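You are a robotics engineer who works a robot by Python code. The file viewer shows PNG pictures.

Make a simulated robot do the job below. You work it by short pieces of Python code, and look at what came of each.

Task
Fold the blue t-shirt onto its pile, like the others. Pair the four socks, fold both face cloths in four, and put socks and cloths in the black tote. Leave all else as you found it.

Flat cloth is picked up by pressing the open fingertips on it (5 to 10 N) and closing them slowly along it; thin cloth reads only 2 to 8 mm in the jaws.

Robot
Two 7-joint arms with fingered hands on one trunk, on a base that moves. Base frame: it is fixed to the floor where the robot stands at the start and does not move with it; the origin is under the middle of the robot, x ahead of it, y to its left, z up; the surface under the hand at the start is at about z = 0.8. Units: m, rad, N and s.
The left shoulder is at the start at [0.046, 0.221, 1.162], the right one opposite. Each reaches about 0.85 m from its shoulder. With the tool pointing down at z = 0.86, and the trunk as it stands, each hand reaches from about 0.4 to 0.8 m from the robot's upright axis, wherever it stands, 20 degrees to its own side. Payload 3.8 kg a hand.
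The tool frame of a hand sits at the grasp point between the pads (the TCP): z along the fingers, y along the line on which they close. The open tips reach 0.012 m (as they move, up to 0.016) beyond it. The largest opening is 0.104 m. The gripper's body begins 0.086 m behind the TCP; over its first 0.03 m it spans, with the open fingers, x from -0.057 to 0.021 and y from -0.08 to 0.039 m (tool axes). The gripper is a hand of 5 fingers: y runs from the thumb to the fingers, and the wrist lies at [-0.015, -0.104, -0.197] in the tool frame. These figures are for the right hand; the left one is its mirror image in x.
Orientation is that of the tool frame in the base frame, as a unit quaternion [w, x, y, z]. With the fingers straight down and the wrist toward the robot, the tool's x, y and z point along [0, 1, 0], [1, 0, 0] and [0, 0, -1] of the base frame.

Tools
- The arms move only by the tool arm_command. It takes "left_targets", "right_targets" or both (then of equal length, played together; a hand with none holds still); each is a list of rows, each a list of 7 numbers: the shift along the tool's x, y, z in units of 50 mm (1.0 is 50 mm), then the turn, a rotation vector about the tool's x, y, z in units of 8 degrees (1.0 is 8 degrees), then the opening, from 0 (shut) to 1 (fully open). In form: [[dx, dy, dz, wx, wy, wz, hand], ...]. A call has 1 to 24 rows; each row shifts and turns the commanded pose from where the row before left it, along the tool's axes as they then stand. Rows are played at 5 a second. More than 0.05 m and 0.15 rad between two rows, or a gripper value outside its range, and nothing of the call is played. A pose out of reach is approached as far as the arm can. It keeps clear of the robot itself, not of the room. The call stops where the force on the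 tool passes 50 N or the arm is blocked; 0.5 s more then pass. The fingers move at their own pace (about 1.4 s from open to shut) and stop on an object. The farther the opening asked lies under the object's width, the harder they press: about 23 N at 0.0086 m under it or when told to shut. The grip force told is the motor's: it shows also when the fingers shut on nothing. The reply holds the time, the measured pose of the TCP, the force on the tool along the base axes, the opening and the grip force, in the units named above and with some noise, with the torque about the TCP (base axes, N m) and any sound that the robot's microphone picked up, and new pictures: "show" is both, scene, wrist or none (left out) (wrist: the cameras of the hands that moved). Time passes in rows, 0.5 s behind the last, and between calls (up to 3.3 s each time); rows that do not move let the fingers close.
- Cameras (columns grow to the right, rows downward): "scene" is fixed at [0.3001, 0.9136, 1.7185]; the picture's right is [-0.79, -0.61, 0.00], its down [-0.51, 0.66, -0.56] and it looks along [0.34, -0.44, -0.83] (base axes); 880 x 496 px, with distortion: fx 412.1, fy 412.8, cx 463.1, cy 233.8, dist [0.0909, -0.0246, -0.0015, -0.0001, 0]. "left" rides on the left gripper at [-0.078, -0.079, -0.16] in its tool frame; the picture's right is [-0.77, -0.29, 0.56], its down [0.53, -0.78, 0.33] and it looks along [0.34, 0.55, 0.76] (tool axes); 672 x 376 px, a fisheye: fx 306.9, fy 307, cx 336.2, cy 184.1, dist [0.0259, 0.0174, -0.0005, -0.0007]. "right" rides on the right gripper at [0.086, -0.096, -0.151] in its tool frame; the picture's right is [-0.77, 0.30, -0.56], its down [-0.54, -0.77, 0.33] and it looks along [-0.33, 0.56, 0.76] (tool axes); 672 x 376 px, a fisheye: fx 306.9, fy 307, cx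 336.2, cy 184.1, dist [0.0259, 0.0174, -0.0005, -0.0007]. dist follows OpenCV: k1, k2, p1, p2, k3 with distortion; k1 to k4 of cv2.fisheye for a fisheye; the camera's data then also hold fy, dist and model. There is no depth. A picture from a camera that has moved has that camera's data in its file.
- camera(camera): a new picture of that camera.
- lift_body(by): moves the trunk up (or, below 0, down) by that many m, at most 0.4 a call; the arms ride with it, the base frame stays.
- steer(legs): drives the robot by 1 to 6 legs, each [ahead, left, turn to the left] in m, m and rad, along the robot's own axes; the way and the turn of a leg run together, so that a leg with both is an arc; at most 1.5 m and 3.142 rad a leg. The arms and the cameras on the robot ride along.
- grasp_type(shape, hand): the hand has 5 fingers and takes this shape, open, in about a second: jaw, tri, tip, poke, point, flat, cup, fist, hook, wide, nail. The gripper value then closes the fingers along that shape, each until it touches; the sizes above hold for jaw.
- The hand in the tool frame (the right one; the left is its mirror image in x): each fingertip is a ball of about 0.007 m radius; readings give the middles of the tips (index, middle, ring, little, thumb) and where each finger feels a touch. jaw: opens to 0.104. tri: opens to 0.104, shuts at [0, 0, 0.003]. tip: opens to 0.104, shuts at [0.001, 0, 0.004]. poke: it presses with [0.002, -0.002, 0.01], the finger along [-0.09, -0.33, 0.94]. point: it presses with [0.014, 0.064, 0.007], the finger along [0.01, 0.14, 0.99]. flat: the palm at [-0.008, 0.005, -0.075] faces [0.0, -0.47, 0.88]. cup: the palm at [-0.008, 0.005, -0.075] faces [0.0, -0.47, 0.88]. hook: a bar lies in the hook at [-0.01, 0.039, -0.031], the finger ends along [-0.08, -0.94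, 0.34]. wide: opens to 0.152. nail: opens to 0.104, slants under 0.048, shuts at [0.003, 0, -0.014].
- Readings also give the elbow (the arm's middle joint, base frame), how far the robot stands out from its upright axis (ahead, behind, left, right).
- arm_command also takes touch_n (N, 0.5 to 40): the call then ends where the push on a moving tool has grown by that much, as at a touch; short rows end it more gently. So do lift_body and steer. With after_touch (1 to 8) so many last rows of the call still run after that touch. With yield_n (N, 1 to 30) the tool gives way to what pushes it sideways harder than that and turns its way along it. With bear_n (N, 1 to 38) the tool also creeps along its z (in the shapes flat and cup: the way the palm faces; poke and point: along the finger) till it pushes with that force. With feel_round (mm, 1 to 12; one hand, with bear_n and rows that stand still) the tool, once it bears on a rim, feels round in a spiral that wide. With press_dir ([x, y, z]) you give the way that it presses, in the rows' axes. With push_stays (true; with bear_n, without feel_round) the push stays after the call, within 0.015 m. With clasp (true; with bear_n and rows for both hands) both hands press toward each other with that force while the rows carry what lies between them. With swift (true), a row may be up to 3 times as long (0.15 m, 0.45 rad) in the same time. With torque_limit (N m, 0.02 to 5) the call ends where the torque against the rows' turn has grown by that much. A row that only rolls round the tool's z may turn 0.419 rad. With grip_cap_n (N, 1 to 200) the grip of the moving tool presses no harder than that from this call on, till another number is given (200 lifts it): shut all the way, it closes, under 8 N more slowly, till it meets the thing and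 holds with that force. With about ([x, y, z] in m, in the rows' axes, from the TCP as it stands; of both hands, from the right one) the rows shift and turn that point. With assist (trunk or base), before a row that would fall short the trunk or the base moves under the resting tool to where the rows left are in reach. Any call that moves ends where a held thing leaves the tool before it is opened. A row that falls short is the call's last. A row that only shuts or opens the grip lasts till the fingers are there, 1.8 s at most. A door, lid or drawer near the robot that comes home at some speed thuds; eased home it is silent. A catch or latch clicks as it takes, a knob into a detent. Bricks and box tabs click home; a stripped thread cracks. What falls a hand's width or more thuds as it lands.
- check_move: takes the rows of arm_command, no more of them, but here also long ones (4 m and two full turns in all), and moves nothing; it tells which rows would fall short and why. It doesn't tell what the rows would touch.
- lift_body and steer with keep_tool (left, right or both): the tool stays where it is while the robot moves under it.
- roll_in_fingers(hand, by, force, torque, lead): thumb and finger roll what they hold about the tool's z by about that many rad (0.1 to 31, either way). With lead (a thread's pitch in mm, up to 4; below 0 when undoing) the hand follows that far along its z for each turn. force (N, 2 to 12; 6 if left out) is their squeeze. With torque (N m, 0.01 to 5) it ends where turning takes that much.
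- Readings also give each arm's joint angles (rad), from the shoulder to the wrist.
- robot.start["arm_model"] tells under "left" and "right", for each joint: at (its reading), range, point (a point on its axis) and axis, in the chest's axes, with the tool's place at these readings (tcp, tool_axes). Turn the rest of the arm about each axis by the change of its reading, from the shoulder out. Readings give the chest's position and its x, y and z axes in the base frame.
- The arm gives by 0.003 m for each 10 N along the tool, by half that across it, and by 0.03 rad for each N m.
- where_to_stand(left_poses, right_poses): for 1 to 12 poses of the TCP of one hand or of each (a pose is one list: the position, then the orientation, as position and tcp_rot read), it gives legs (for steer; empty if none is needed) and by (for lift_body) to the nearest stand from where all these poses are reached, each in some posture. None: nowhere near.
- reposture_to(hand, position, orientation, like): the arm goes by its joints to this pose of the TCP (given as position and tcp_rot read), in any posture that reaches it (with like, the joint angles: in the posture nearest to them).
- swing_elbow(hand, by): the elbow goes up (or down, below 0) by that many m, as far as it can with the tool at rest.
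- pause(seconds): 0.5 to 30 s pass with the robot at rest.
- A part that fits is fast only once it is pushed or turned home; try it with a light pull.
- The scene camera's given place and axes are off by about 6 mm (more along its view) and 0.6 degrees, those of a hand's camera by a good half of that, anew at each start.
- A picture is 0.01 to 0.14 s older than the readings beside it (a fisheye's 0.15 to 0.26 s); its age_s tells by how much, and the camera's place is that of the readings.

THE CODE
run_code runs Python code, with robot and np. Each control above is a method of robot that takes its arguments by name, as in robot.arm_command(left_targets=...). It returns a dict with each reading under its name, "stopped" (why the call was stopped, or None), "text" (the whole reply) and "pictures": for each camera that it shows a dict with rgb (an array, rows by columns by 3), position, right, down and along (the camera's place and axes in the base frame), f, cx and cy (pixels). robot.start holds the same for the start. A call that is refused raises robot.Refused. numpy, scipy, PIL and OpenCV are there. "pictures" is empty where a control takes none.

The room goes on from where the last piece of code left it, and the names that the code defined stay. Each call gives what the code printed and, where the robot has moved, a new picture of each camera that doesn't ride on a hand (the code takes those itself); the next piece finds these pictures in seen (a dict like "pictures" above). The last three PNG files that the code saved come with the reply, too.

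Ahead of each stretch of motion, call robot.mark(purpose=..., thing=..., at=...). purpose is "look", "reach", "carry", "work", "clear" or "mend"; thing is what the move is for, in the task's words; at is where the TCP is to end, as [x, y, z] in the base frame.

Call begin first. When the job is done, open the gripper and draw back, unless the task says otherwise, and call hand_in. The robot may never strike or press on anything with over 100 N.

Request:
begin()

```text
The code runs in /workdir/runs/start0.
time_s: 0.0
left_position: [0.3137, 0.4506, 1.0085]
left_tcp_rot: [-0.001, 0.707, 0.707, 0.002]
left_force: [0.0, 0.0, 0.0]
left_moment: [0.0, 0.0, 0.0]
left_width: 0.1037
left_grip_force: 0.0
left_shape: jaw
left_fingertips: [[-0.0054, 0.058, 0.0024], [0.0108, 0.0585, 0.0043], [0.0282, 0.0602, -0.0005], [0.0432, 0.0566, -0.0191], [-0.0007, -0.0594, 0.0023]]
left_joint angles: [-0.199, 0.689, 1.052, 2.347, 1.168, -1.808, -0.035]
left_elbow: [-0.0068, 0.4269, 0.9599]
right_position: [0.5958, 0.0283, 0.9892]
right_tcp_rot: [0.001, 0.71, 0.705, 0.001]
right_force: [0.0, 0.0, 0.0]
right_moment: [0.0, 0.0, 0.0]
right_width: 0.1037
right_grip_force: 0.1
right_shape: jaw
right_fingertips: [[0.0064, 0.0583, 0.0035], [-0.0114, 0.0588, 0.0042], [-0.0281, 0.0585, 0.0], [-0.0432, 0.0572, -0.0188], [-0.0004, -0.0583, 0.0016]]
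right_joint angles: [1.501, 0.25, -1.253, 1.45, 0.761, -1.52, 1.094]
right_elbow: [0.3322, -0.2661, 1.1151]
trunk travel left (down, up): [-0.239, 0.217]
robot x, y, heading: [-0.0006, 0.0052, -0.003]
stands out: [0.67, 0.32, 0.51, 0.34]
chest position: [0.0062, 0.0001, 1.167]
chest axes: [[0.9922, 0.0, -0.1246], [0.0, 1.0, -0.0001], [0.1246, 0.0001, 0.9922]]
at 0 s; pictures: scene
```

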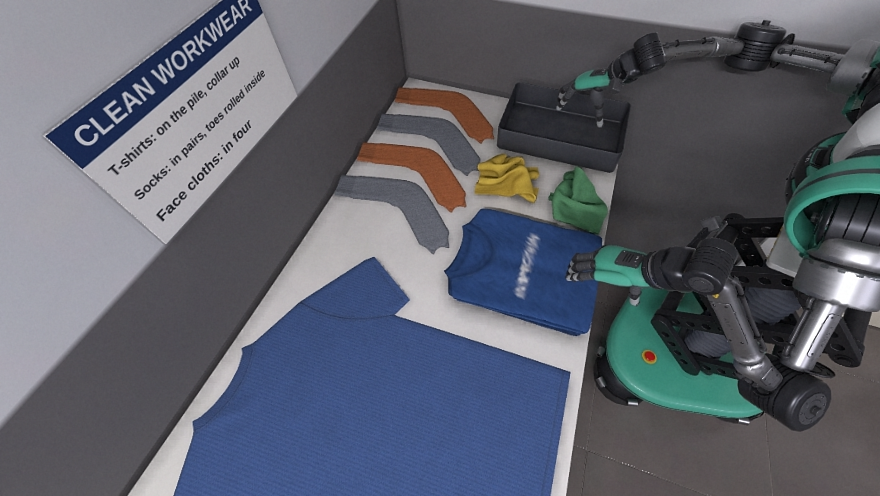

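```python
import numpy as np, cv2, json
from PIL import Image
s=robot.start
for k,v in s.items():
    if k not in('pictures','text'): print(k,':',v)
P={}
for c in ['scene','left','right']:
    r=robot.camera(camera=c)
    p=r['pictures'][c]; P[c]=p
    print(c,{k:(v if k!='rgb' else v.shape) for k,v in p.items()})
Image.fromarray(P['scene']['rgb']).resize((1760,992),Image.LANCZOS).save('scene.png')
Image.fromarray(P['left']['rgb']).resize((1344,752),Image.LANCZOS).save('left.png')
Image.fromarray(P['right']['rgb']).resize((1344,752),Image.LANCZOS).save('right.png')
```

```text
stopped : None
time_s : 0.0
left_position : [0.3137, 0.4506, 1.0085]
left_tcp_rot : [-0.001, 0.707, 0.707, 0.002]
left_force : [0.0, 0.0, 0.0]
left_moment : [0.0, 0.0, 0.0]
left_width : 0.1037
left_grip_force : 0.0
left_shape : jaw
left_fingertips : [[-0.0054, 0.058, 0.0024], [0.0108, 0.0585, 0.0043], [0.0282, 0.0602, -0.0005], [0.0432, 0.0566, -0.0191], [-0.0007, -0.0594, 0.0023]]
left_joint angles : [-0.199, 0.689, 1.052, 2.347, 1.168, -1.808, -0.035]
left_elbow : [-0.0068, 0.4269, 0.9599]
right_position : [0.5958, 0.0283, 0.9892]
right_tcp_rot : [0.001, 0.71, 0.705, 0.001]
right_force : [0.0, 0.0, 0.0]
right_moment : [0.0, 0.0, 0.0]
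right_width : 0.1037
right_grip_force : 0.1
right_shape : jaw
right_fingertips : [[0.0064, 0.0583, 0.0035], [-0.0114, 0.0588, 0.0042], [-0.0281, 0.0585, 0.0], [-0.0432, 0.0572, -0.0188], [-0.0004, -0.0583, 0.0016]]
right_joint angles : [1.501, 0.25, -1.253, 1.45, 0.761, -1.52, 1.094]
right_elbow : [0.3322, -0.2661, 1.1151]
trunk travel left (down, up) : [-0.239, 0.217]
robot x, y, heading : [-0.0006, 0.0052, -0.003]
stands out : [0.67, 0.32, 0.51, 0.34]
chest position : [0.0062, 0.0001, 1.167]
chest axes : [[0.9922, 0.0, -0.1246], [0.0, 1.0, -0.0001], [0.1246, 0.0001, 0.9922]]
arm_model : {'left': {'at': [-0.19932, 0.69028, 1.05313, 2.34834, 1.16763, -1.80886, -0.03508], 'range': [[-1.15192, 2.96706], [-0.40143, 2.56563], [-2.56563, 2.56563], [0.03491, 2.51327], [-2.86234, 2.86234], [-2.00713, 2.00713], [-3.00197, 3.00197]], 'point': [[0.0397, 0.1519, 0.0003], [0.0397, 0.221, 0.0003], [0.0264, 0.2768, -0.066], [0.0128, 0.4267, -0.2073], [0.0776, 0.4573, -0.1251], [0.1959, 0.4642, 0.0638], [0.2343, 0.4644, 0.0244]], 'axis': [[0.0, -1.0, -0.0001], [0.9802, 0.0, -0.1979], [0.1526, -0.6368, 0.7558], [0.7895, -0.3815, -0.4808], [-0.5307, -0.0308, -0.847], [0.0261, -0.9995, 0.0199], [-0.6981, -0.004, 0.716]], 'slides': [False, False, False, False, False, False, False], 'tcp': [0.3245, 0.4501, -0.1187], 'tool_axes': [[-0.001, 1.0, 0.0045], [0.992, 0.0005, 0.1266], [0.1266, 0.0046, -0.9919]]}, 'right': {'at': [1.50116, 0.24906, -1.25367, 1.45072, 0.76114, -1.52088, 1.09397], 'range': [[-1.15192, 2.96706], [-0.40143, 2.56563], [-2.56563, 2.56563], [0.03491, 2.51327], [-2.86234, 2.86234], [-2.00713, 2.00713], [-3.00197, 3.00197]], 'point': [[0.0397, -0.1522, 0.0002], [0.0397, -0.2212, 0.0002], [0.1244, -0.2428, -0.0057], [0.3296, -0.2659, -0.0107], [0.3959, -0.1836, 0.0162], [0.4782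, 0.0137, 0.0797], [0.5166, 0.0135, 0.0403]], 'axis': [[0.0, -1.0, -0.0001], [-0.0694, 0.0001, -0.9976], [0.9668, -0.2464, -0.0673], [-0.0107, -0.3023, 0.9531], [0.3691, 0.8847, 0.2847], [0.6332, -0.4637, 0.6198], [0.6979, -0.0042, -0.7162]], 'slides': [False, False, False, False, False, False, False], 'tcp': [0.6068, 0.028, -0.1028], 'tool_axes': [[0.0068, 1.0, 0.0007], [0.992, -0.0068, 0.1264], [0.1264, -0.0001, -0.992]]}}
scene {'position': array([0.3001, 0.9136, 1.7185]), 'right': array([-0.792 , -0.6106,  0.    ]), 'down': array([-0.5058,  0.6561, -0.56  ]), 'along': array([ 0.3419, -0.4435, -0.8285]), 'f': 412.1, 'cx': 463.1, 'cy': 233.8, 'fy': 412.8, 'dist': array([ 0.0909, -0.0246, -0.0015, -0.0001,  0.    ]), 'model': 'radial', 'age_s': 0.06, 'rgb': (496, 880, 3)}
left {'position': array([0.2342, 0.3717, 1.1675]), 'right': array([-0.2938, -0.7719, -0.5638]), 'down': array([-0.7778,  0.5359, -0.3283]), 'along': array([ 0.5555,  0.3421, -0.7578]), 'f': 306.9, 'cx': 336.2, 'cy': 184.1, 'fy': 307.0, 'dist': array([ 0.0259,  0.0174, -0.0005, -0.0007]), 'model': 'fisheye', 'age_s': 0.174, 'rgb': (376, 672, 3)}
right {'position': array([0.4996, 0.1147, 1.1396]), 'right': array([ 0.2959, -0.7753,  0.558 ]), 'down': array([-0.7779, -0.5347, -0.3304]), 'along': array([ 0.5544, -0.3363, -0.7613]), 'f': 306.9, 'cx': 336.2, 'cy': 184.1, 'fy': 307.0, 'dist': array([ 0.0259,  0.0174, -0.0005, -0.0007]), 'model': 'fisheye', 'age_s': 0.245, 'rgb': (376, 672, 3)}
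at 0 s; pictures: scene.png, left.png, right.png
```

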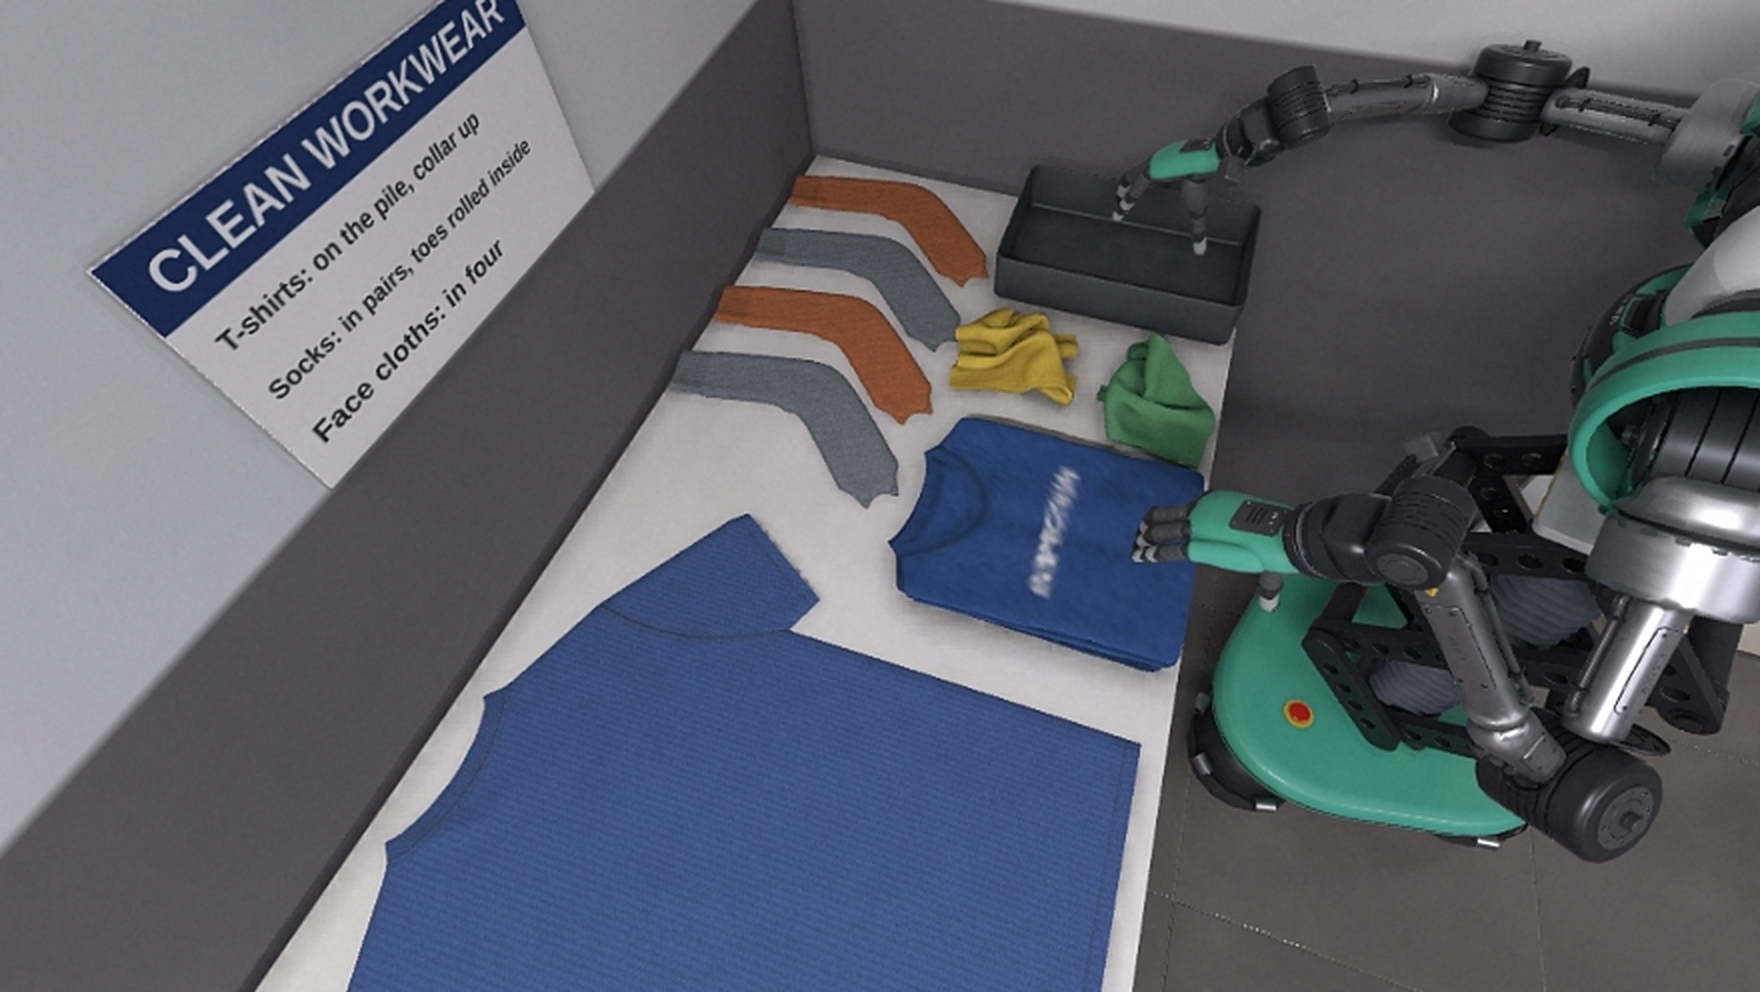

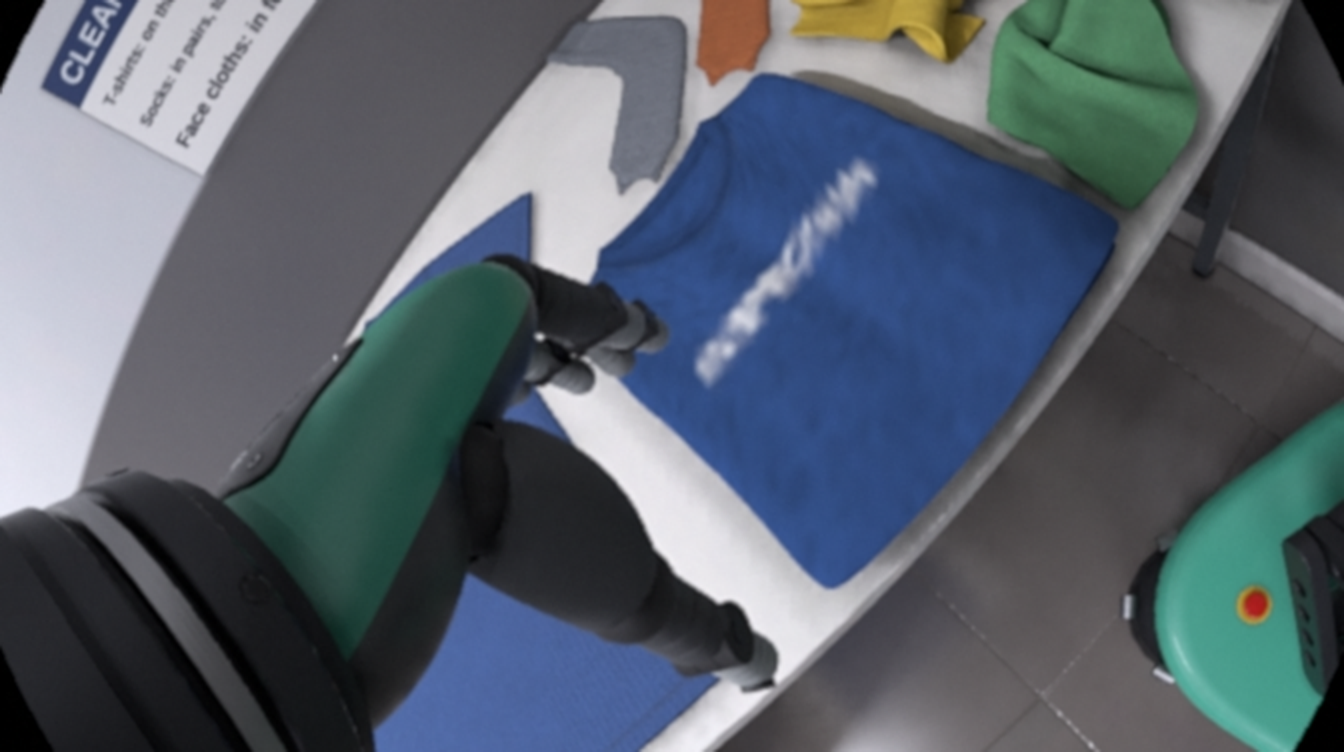

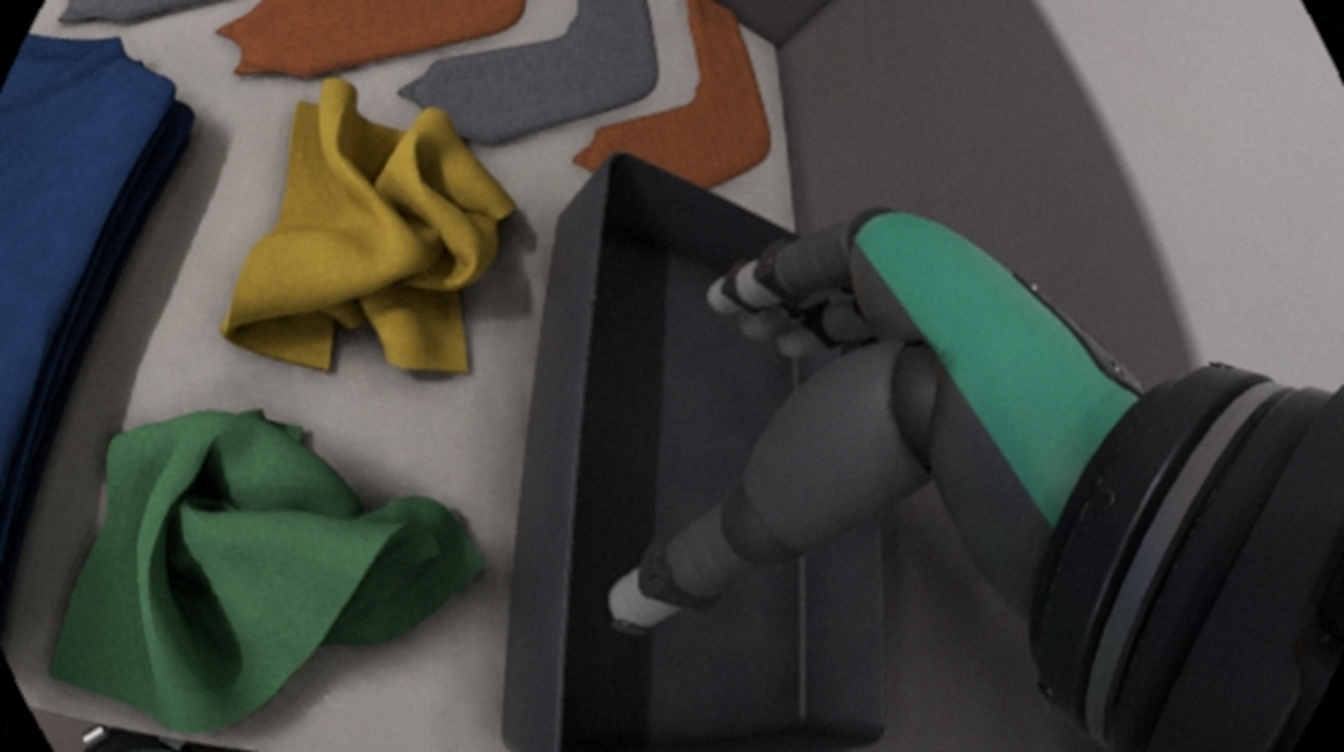

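```python
from scipy.spatial.transform import Rotation as Rot
def camR(p): return np.array([p['right'],p['down'],p['along']])
def Kmat(p): return np.array([[p['f'],0,p['cx']],[0,p['fy'],p['cy']],[0,0,1.]])
def proj(p,X):
    X=np.asarray(X,float); sh=X.shape[:-1]
    c=(X.reshape(-1,3)-p['position'])@camR(p).T
    d=p['dist']
    if p['model']=='fisheye':
        r=np.hypot(c[:,0],c[:,1]); th=np.arctan2(r,c[:,2])
        td=th*(1+d[0]*th**2+d[1]*th**4+d[2]*th**6+d[3]*th**8)
        x=c[:,0]/np.maximum(r,1e-9)*td; y=c[:,1]/np.maximum(r,1e-9)*td
        bad=th>1.45
    else:
        z=np.maximum(c[:,2],1e-6); a=c[:,0]/z; b=c[:,1]/z; r2=a*a+b*b
        k=1+d[0]*r2+d[1]*r2**2+d[4]*r2**3
        x=a*k+2*d[2]*a*b+d[3]*(r2+2*a*a); y=b*k+d[2]*(r2+2*b*b)+2*d[3]*a*b
        bad=(c[:,2]<=0)|(r2>2.6)
    uv=np.stack([p['f']*x+p['cx'],p['fy']*y+p['cy']],1); uv[bad]=-1e4
    return uv.reshape(sh+(2,))
def ray(p,uv):
    uv=np.asarray(uv,float).reshape(-1,1,2)
    if p['model']=='fisheye': n=cv2.fisheye.undistortPoints(uv,Kmat(p),np.array(p['dist'][:4],float))
    else: n=cv2.undistortPointsIter(uv,Kmat(p),np.array(p['dist'],float),None,None,(3,100,1e-9))
    n=n.reshape(-1,2); d=np.c_[n,np.ones(len(n))]@camR(p)
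    return d/np.linalg.norm(d,axis=1,keepdims=True)
def back(p,uv,z=0.8):
    d=ray(p,uv); t=(z-p['position'][2])/d[:,2]
    return (p['position']+d*t[:,None]).squeeze()
def tri(obs):
    A=np.zeros((3,3));b=np.zeros(3)
    for p,uv in obs:
        d=ray(p,uv)[0];M=np.eye(3)-np.outer(d,d);A+=M;b+=M@p['position']
    X=np.linalg.solve(A,b)
    return X,[float(np.linalg.norm(proj(p,X)-np.array(uv))) for p,uv in obs]
def top(p,xr,yr,z=0.8,res=0.001,grid=0.1,name=None,gain=1.0,marks=()):
    # picture: up = +x, left = +y
    xs=np.arange(xr[1],xr[0],-res); ys=np.arange(yr[1],yr[0],-res)
    Y,X=np.meshgrid(ys,xs); uv=proj(p,np.stack([X,Y,np.full_like(X,z)],-1)).astype(np.float32)
    im=cv2.remap(p['rgb'],uv[...,0],uv[...,1],cv2.INTER_CUBIC)
    im=np.clip(im.astype(float)*gain,0,255).astype(np.uint8).copy()
    if grid:
        ov=im.copy()
        for x in np.arange(np.ceil(xr[0]/grid)*grid,xr[1],grid):
            r=int(round((xr[1]-x)/res)); cv2.line(ov,(0,r),(im.shape[1],r),(255,255,0),1)
        for y in np.arange(np.ceil(yr[0]/grid)*grid,yr[1],grid):
            c=int(round((yr[1]-y)/res)); cv2.line(ov,(c,0),(c,im.shape[0]),(255,255,0),1)
        im=cv2.addWeighted(ov,0.35,im,0.65,0)
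        for x in np.arange(np.ceil(xr[0]/grid)*grid,xr[1],grid):
            r=int(round((xr[1]-x)/res)); cv2.putText(im,'%.2f'%x,(2,r-2),0,0.45,(255,0,0),1)
        for y in np.arange(np.ceil(yr[0]/grid)*grid,yr[1],grid):
            c=int(round((yr[1]-y)/res)); cv2.putText(im,'%.2f'%y,(c+2,12),0,0.45,(255,0,0),1)
    for m in marks:
        cv2.circle(im,(int(round((yr[1]-m[1])/res)),int(round((xr[1]-m[0])/res))),4,(255,0,255),1)
    if name: Image.fromarray(im).save(name)
    return im
P0=P
top(P['scene'],(0.2,1.4),(-0.45,1.45),res=0.0012,name='top.png');
top(P['left'],(0.2,1.3),(-0.3,1.0),res=0.0012,name='topl.png');
top(P['right'],(0.3,1.3),(-0.45,0.5),res=0.001,name='topr.png',gain=1.4);
```

```text
at 0 s; pictures: top.png, topl.png, topr.png
```

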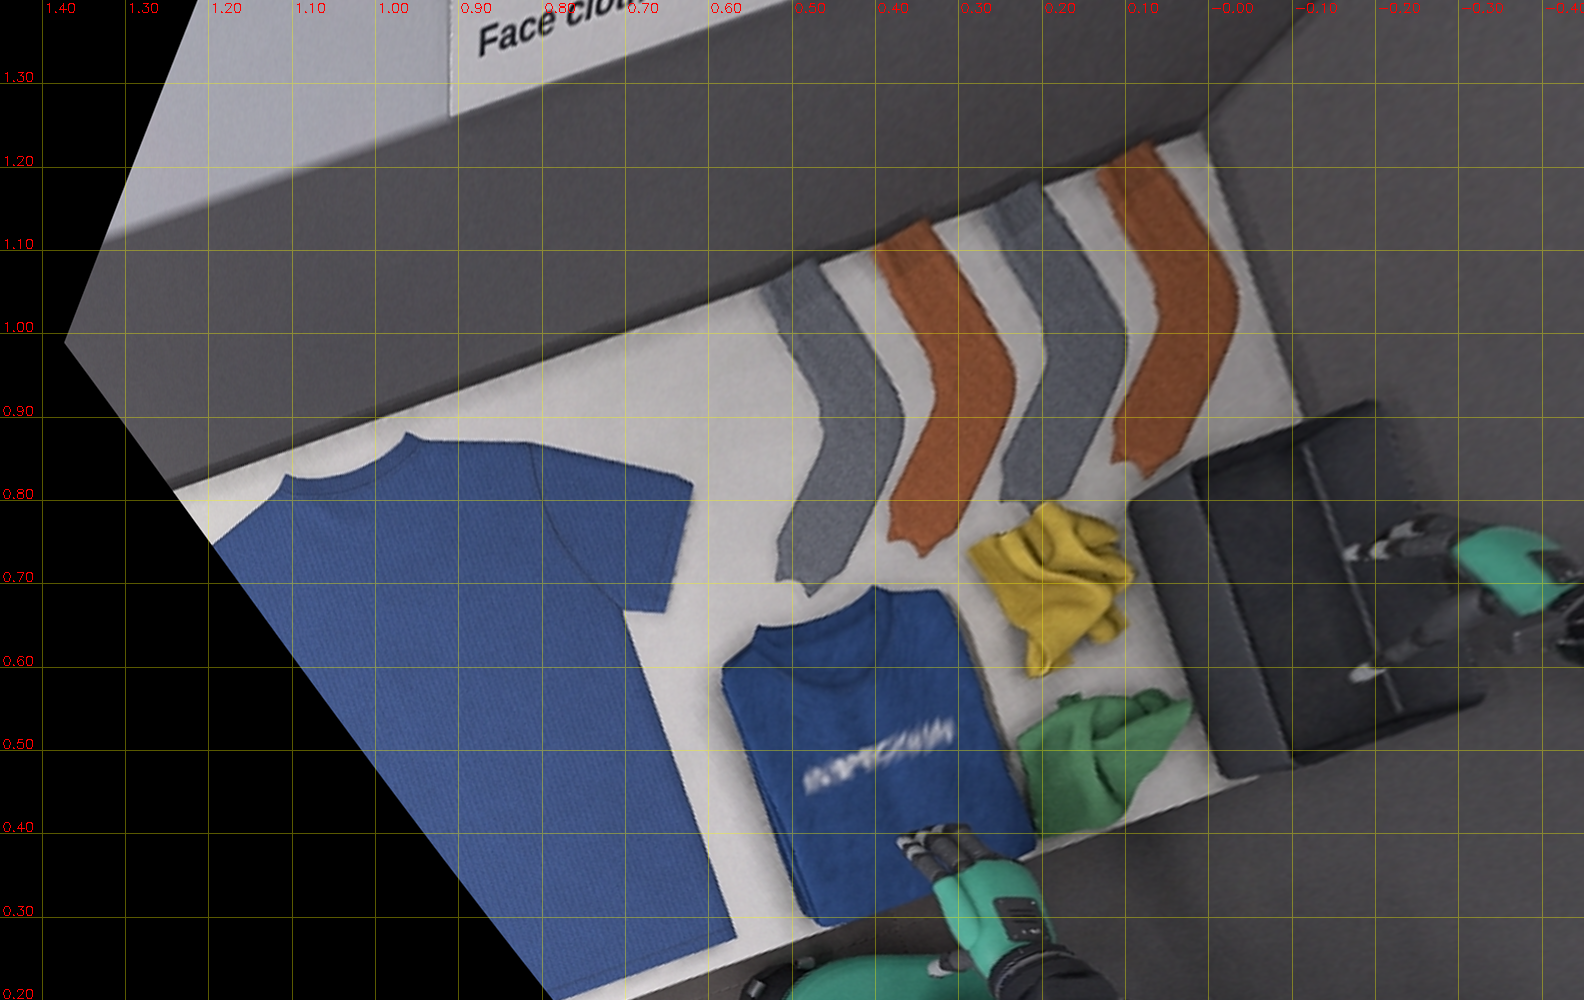

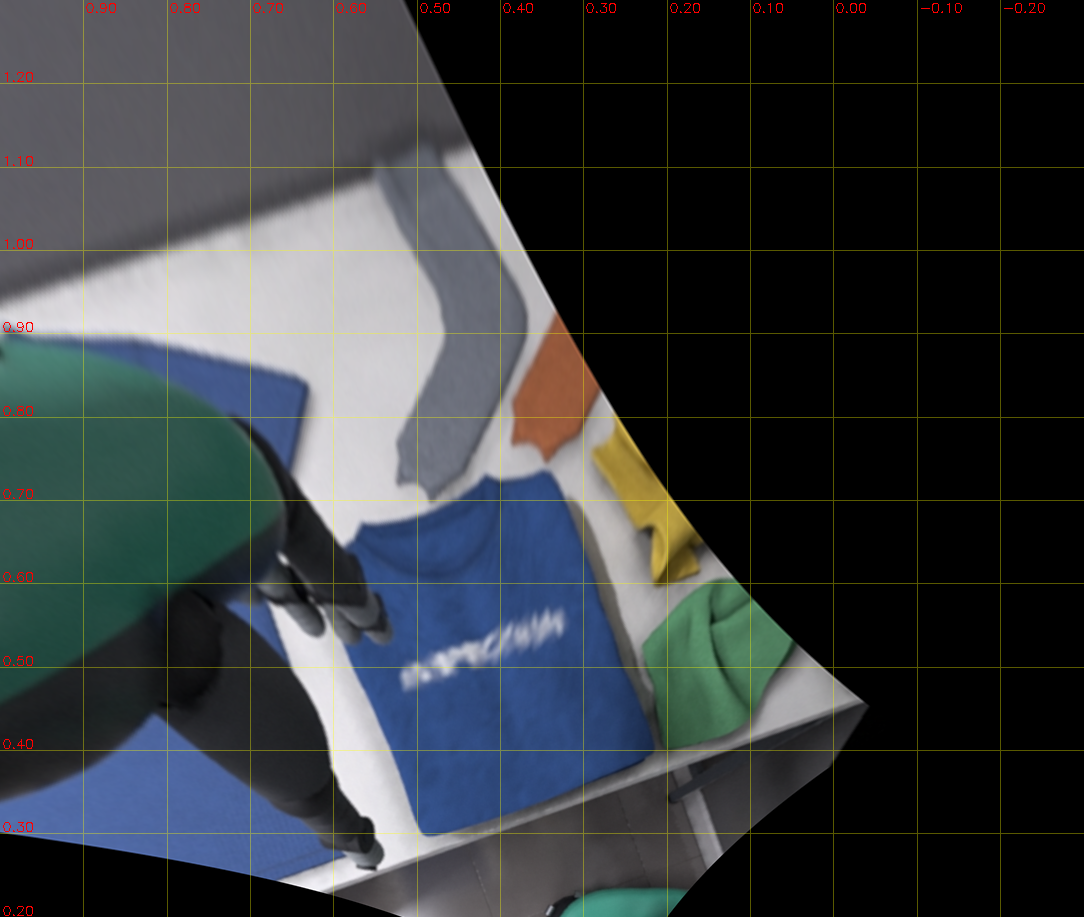

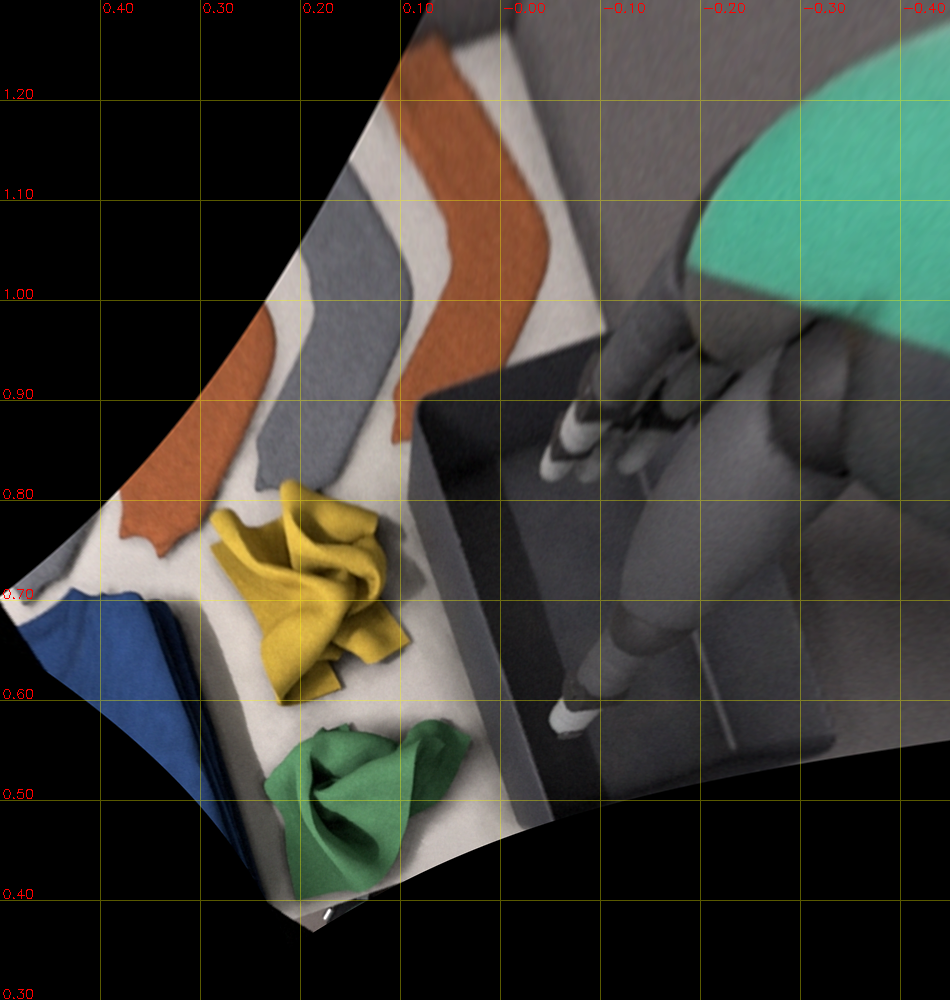

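```python
import time
def snap(c,n=4):
    ps=[robot.camera(camera=c)['pictures'][c] for i in range(n)]
    p=dict(ps[-1]); p['rgb']=np.mean([q['rgb'].astype(float) for q in ps],0).round().astype(np.uint8)
    for k in('position','right','down','along'): p[k]=np.mean([q[k] for q in ps],0)
    return p
t=time.time()
P0={c:snap(c,6) for c in['scene','left','right']}
print(time.time()-t, robot.camera(camera='scene').get('time_s'))
def crop(p,x0,y0,x1,y1,s=4,name='crop.png',gain=1.0,step=20,pts=()):
    im=p['rgb'][y0:y1,x0:x1]
    im=cv2.resize(im,None,fx=s,fy=s,interpolation=cv2.INTER_CUBIC)
    im=np.clip(im.astype(float)*gain,0,255).astype(np.uint8).copy()
    if step:
        for x in range(int(np.ceil(x0/step))*step,x1,step):
            c=int((x-x0+.5)*s); cv2.line(im,(c,0),(c,8),(255,0,0),1); cv2.putText(im,str(x),(c+1,18),0,0.35,(255,0,0),1)
        for y in range(int(np.ceil(y0/step))*step,y1,step):
            r=int((y-y0+.5)*s); cv2.line(im,(0,r),(8,r),(255,0,0),1); cv2.putText(im,str(y),(9,r+4),0,0.35,(255,0,0),1)
    for q in pts:
        cv2.circle(im,(int((q[0]-x0+.5)*s),int((q[1]-y0+.5)*s)),4,(255,0,255),1)
    if name: Image.fromarray(im).save(name)
    return im
crop(P0['scene'],320,60,650,350,5,'a.png',1.15)
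crop(P0['scene'],120,240,450,496,5,'b.png',1.3);
```

```text
14.726883888244629 None
at 0 s; pictures: a.png, b.png
```

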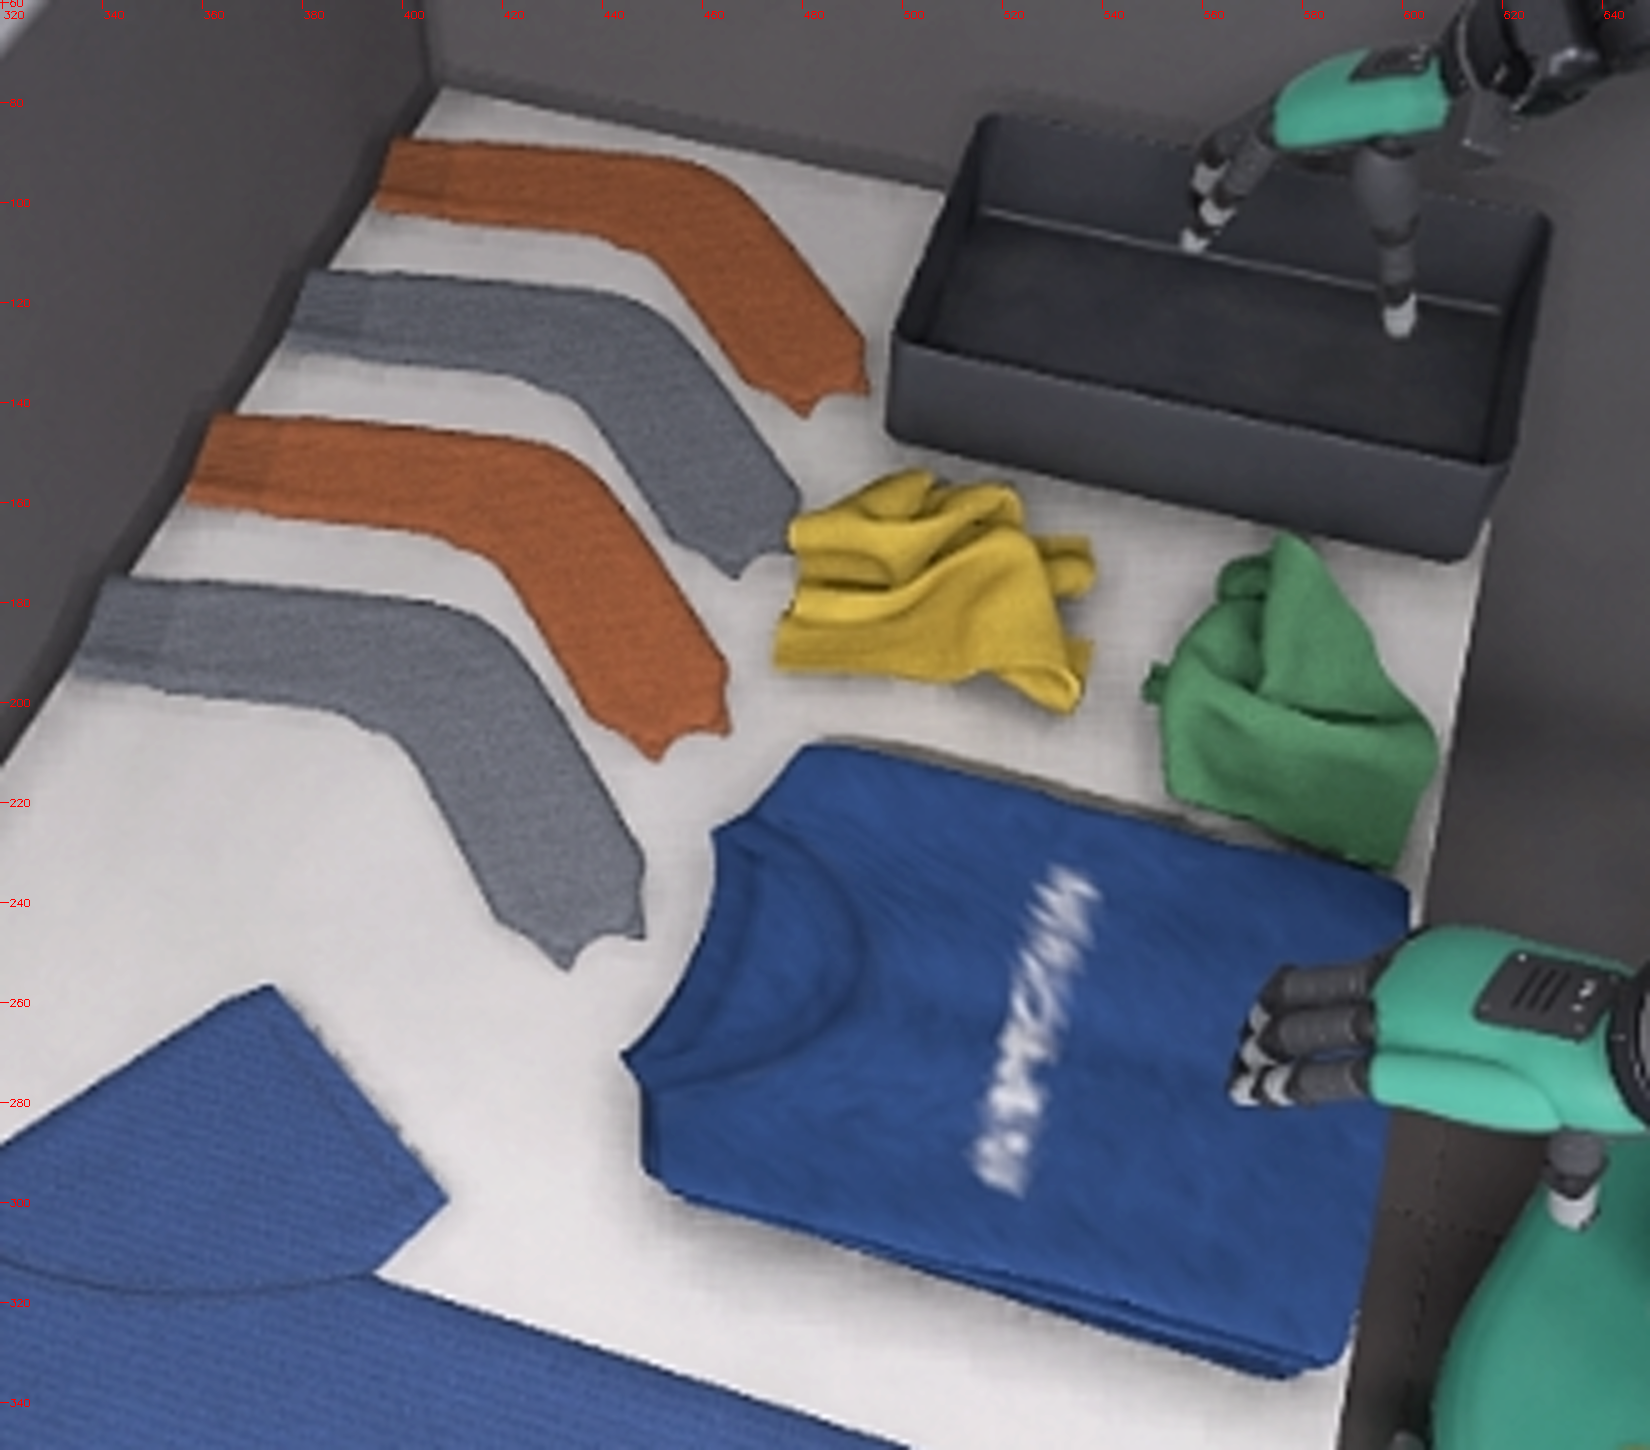

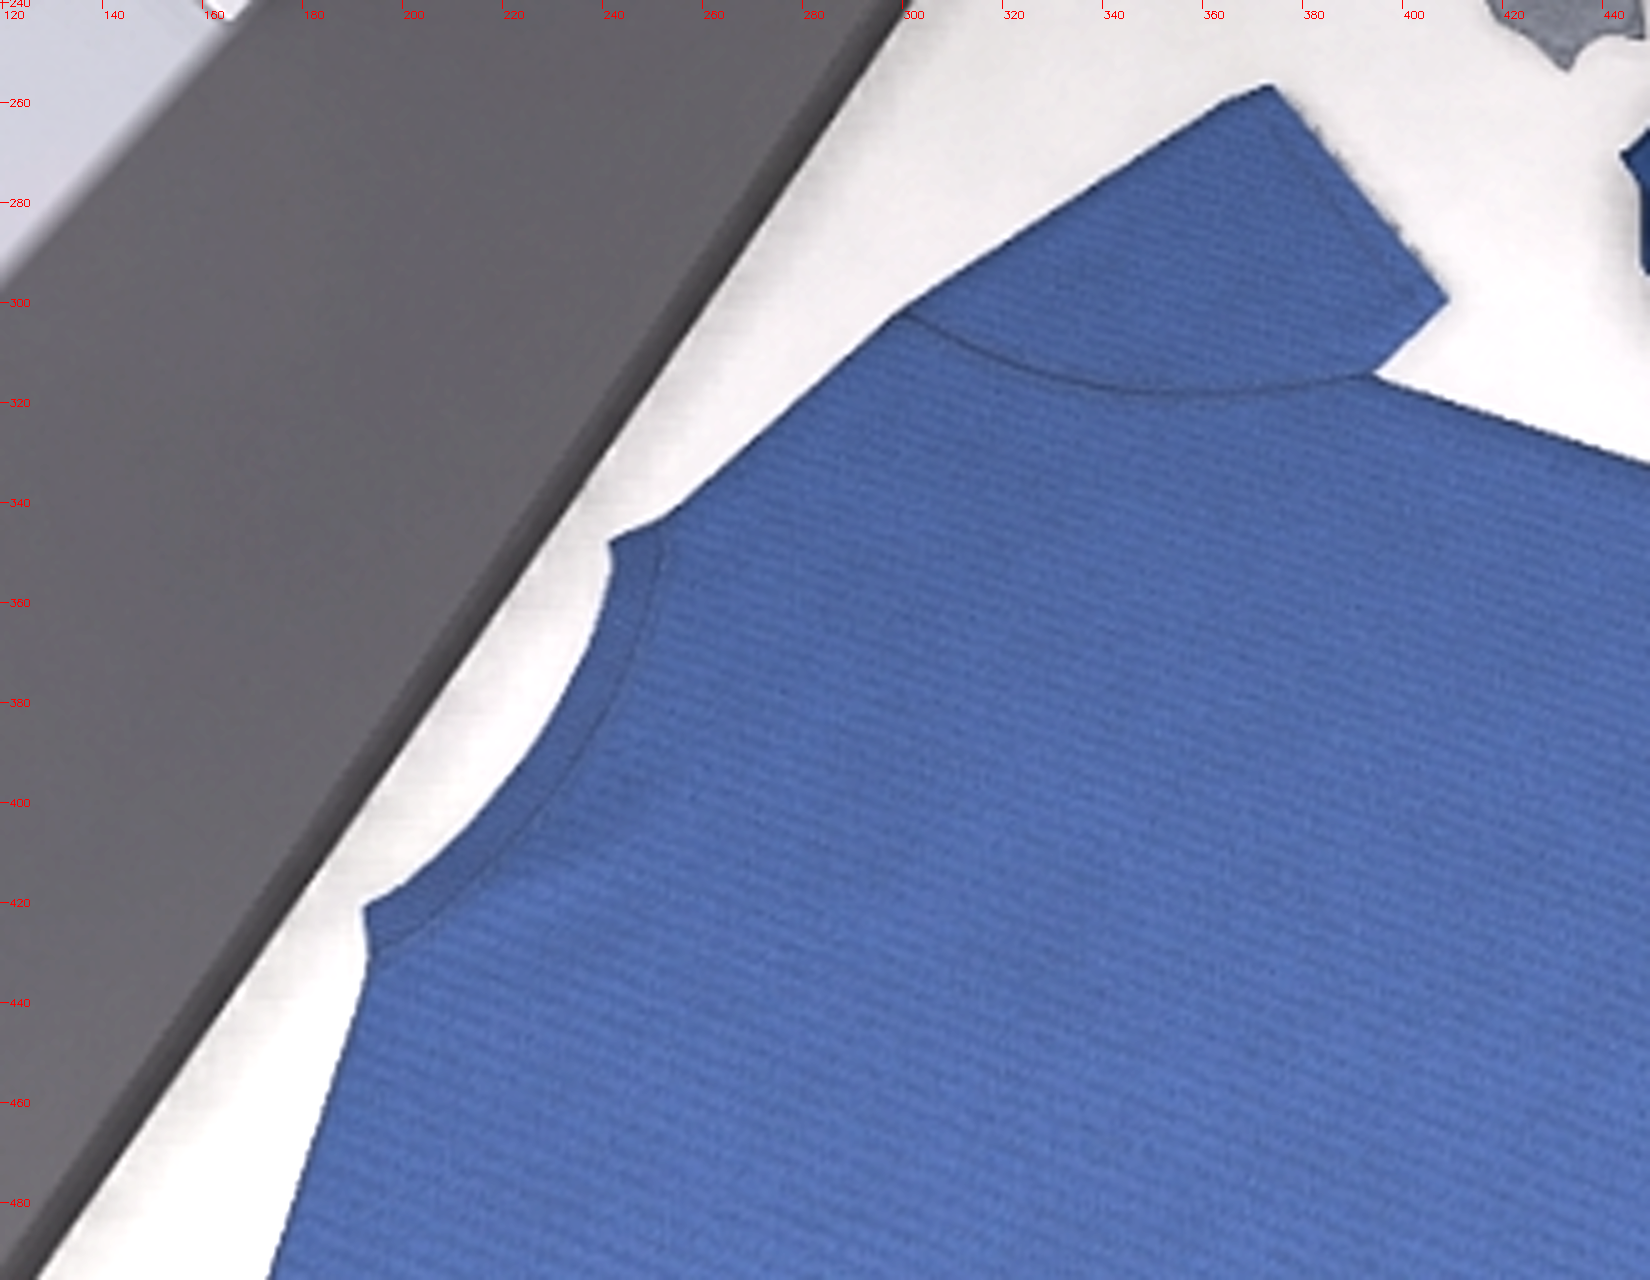

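```python
crop(P0['left'],220,0,620,340,4,'a.png',1.1)
crop(P0['right'],0,0,420,376,4,'b.png',1.5);
```

```text
at 0 s; pictures: a.png, b.png
```

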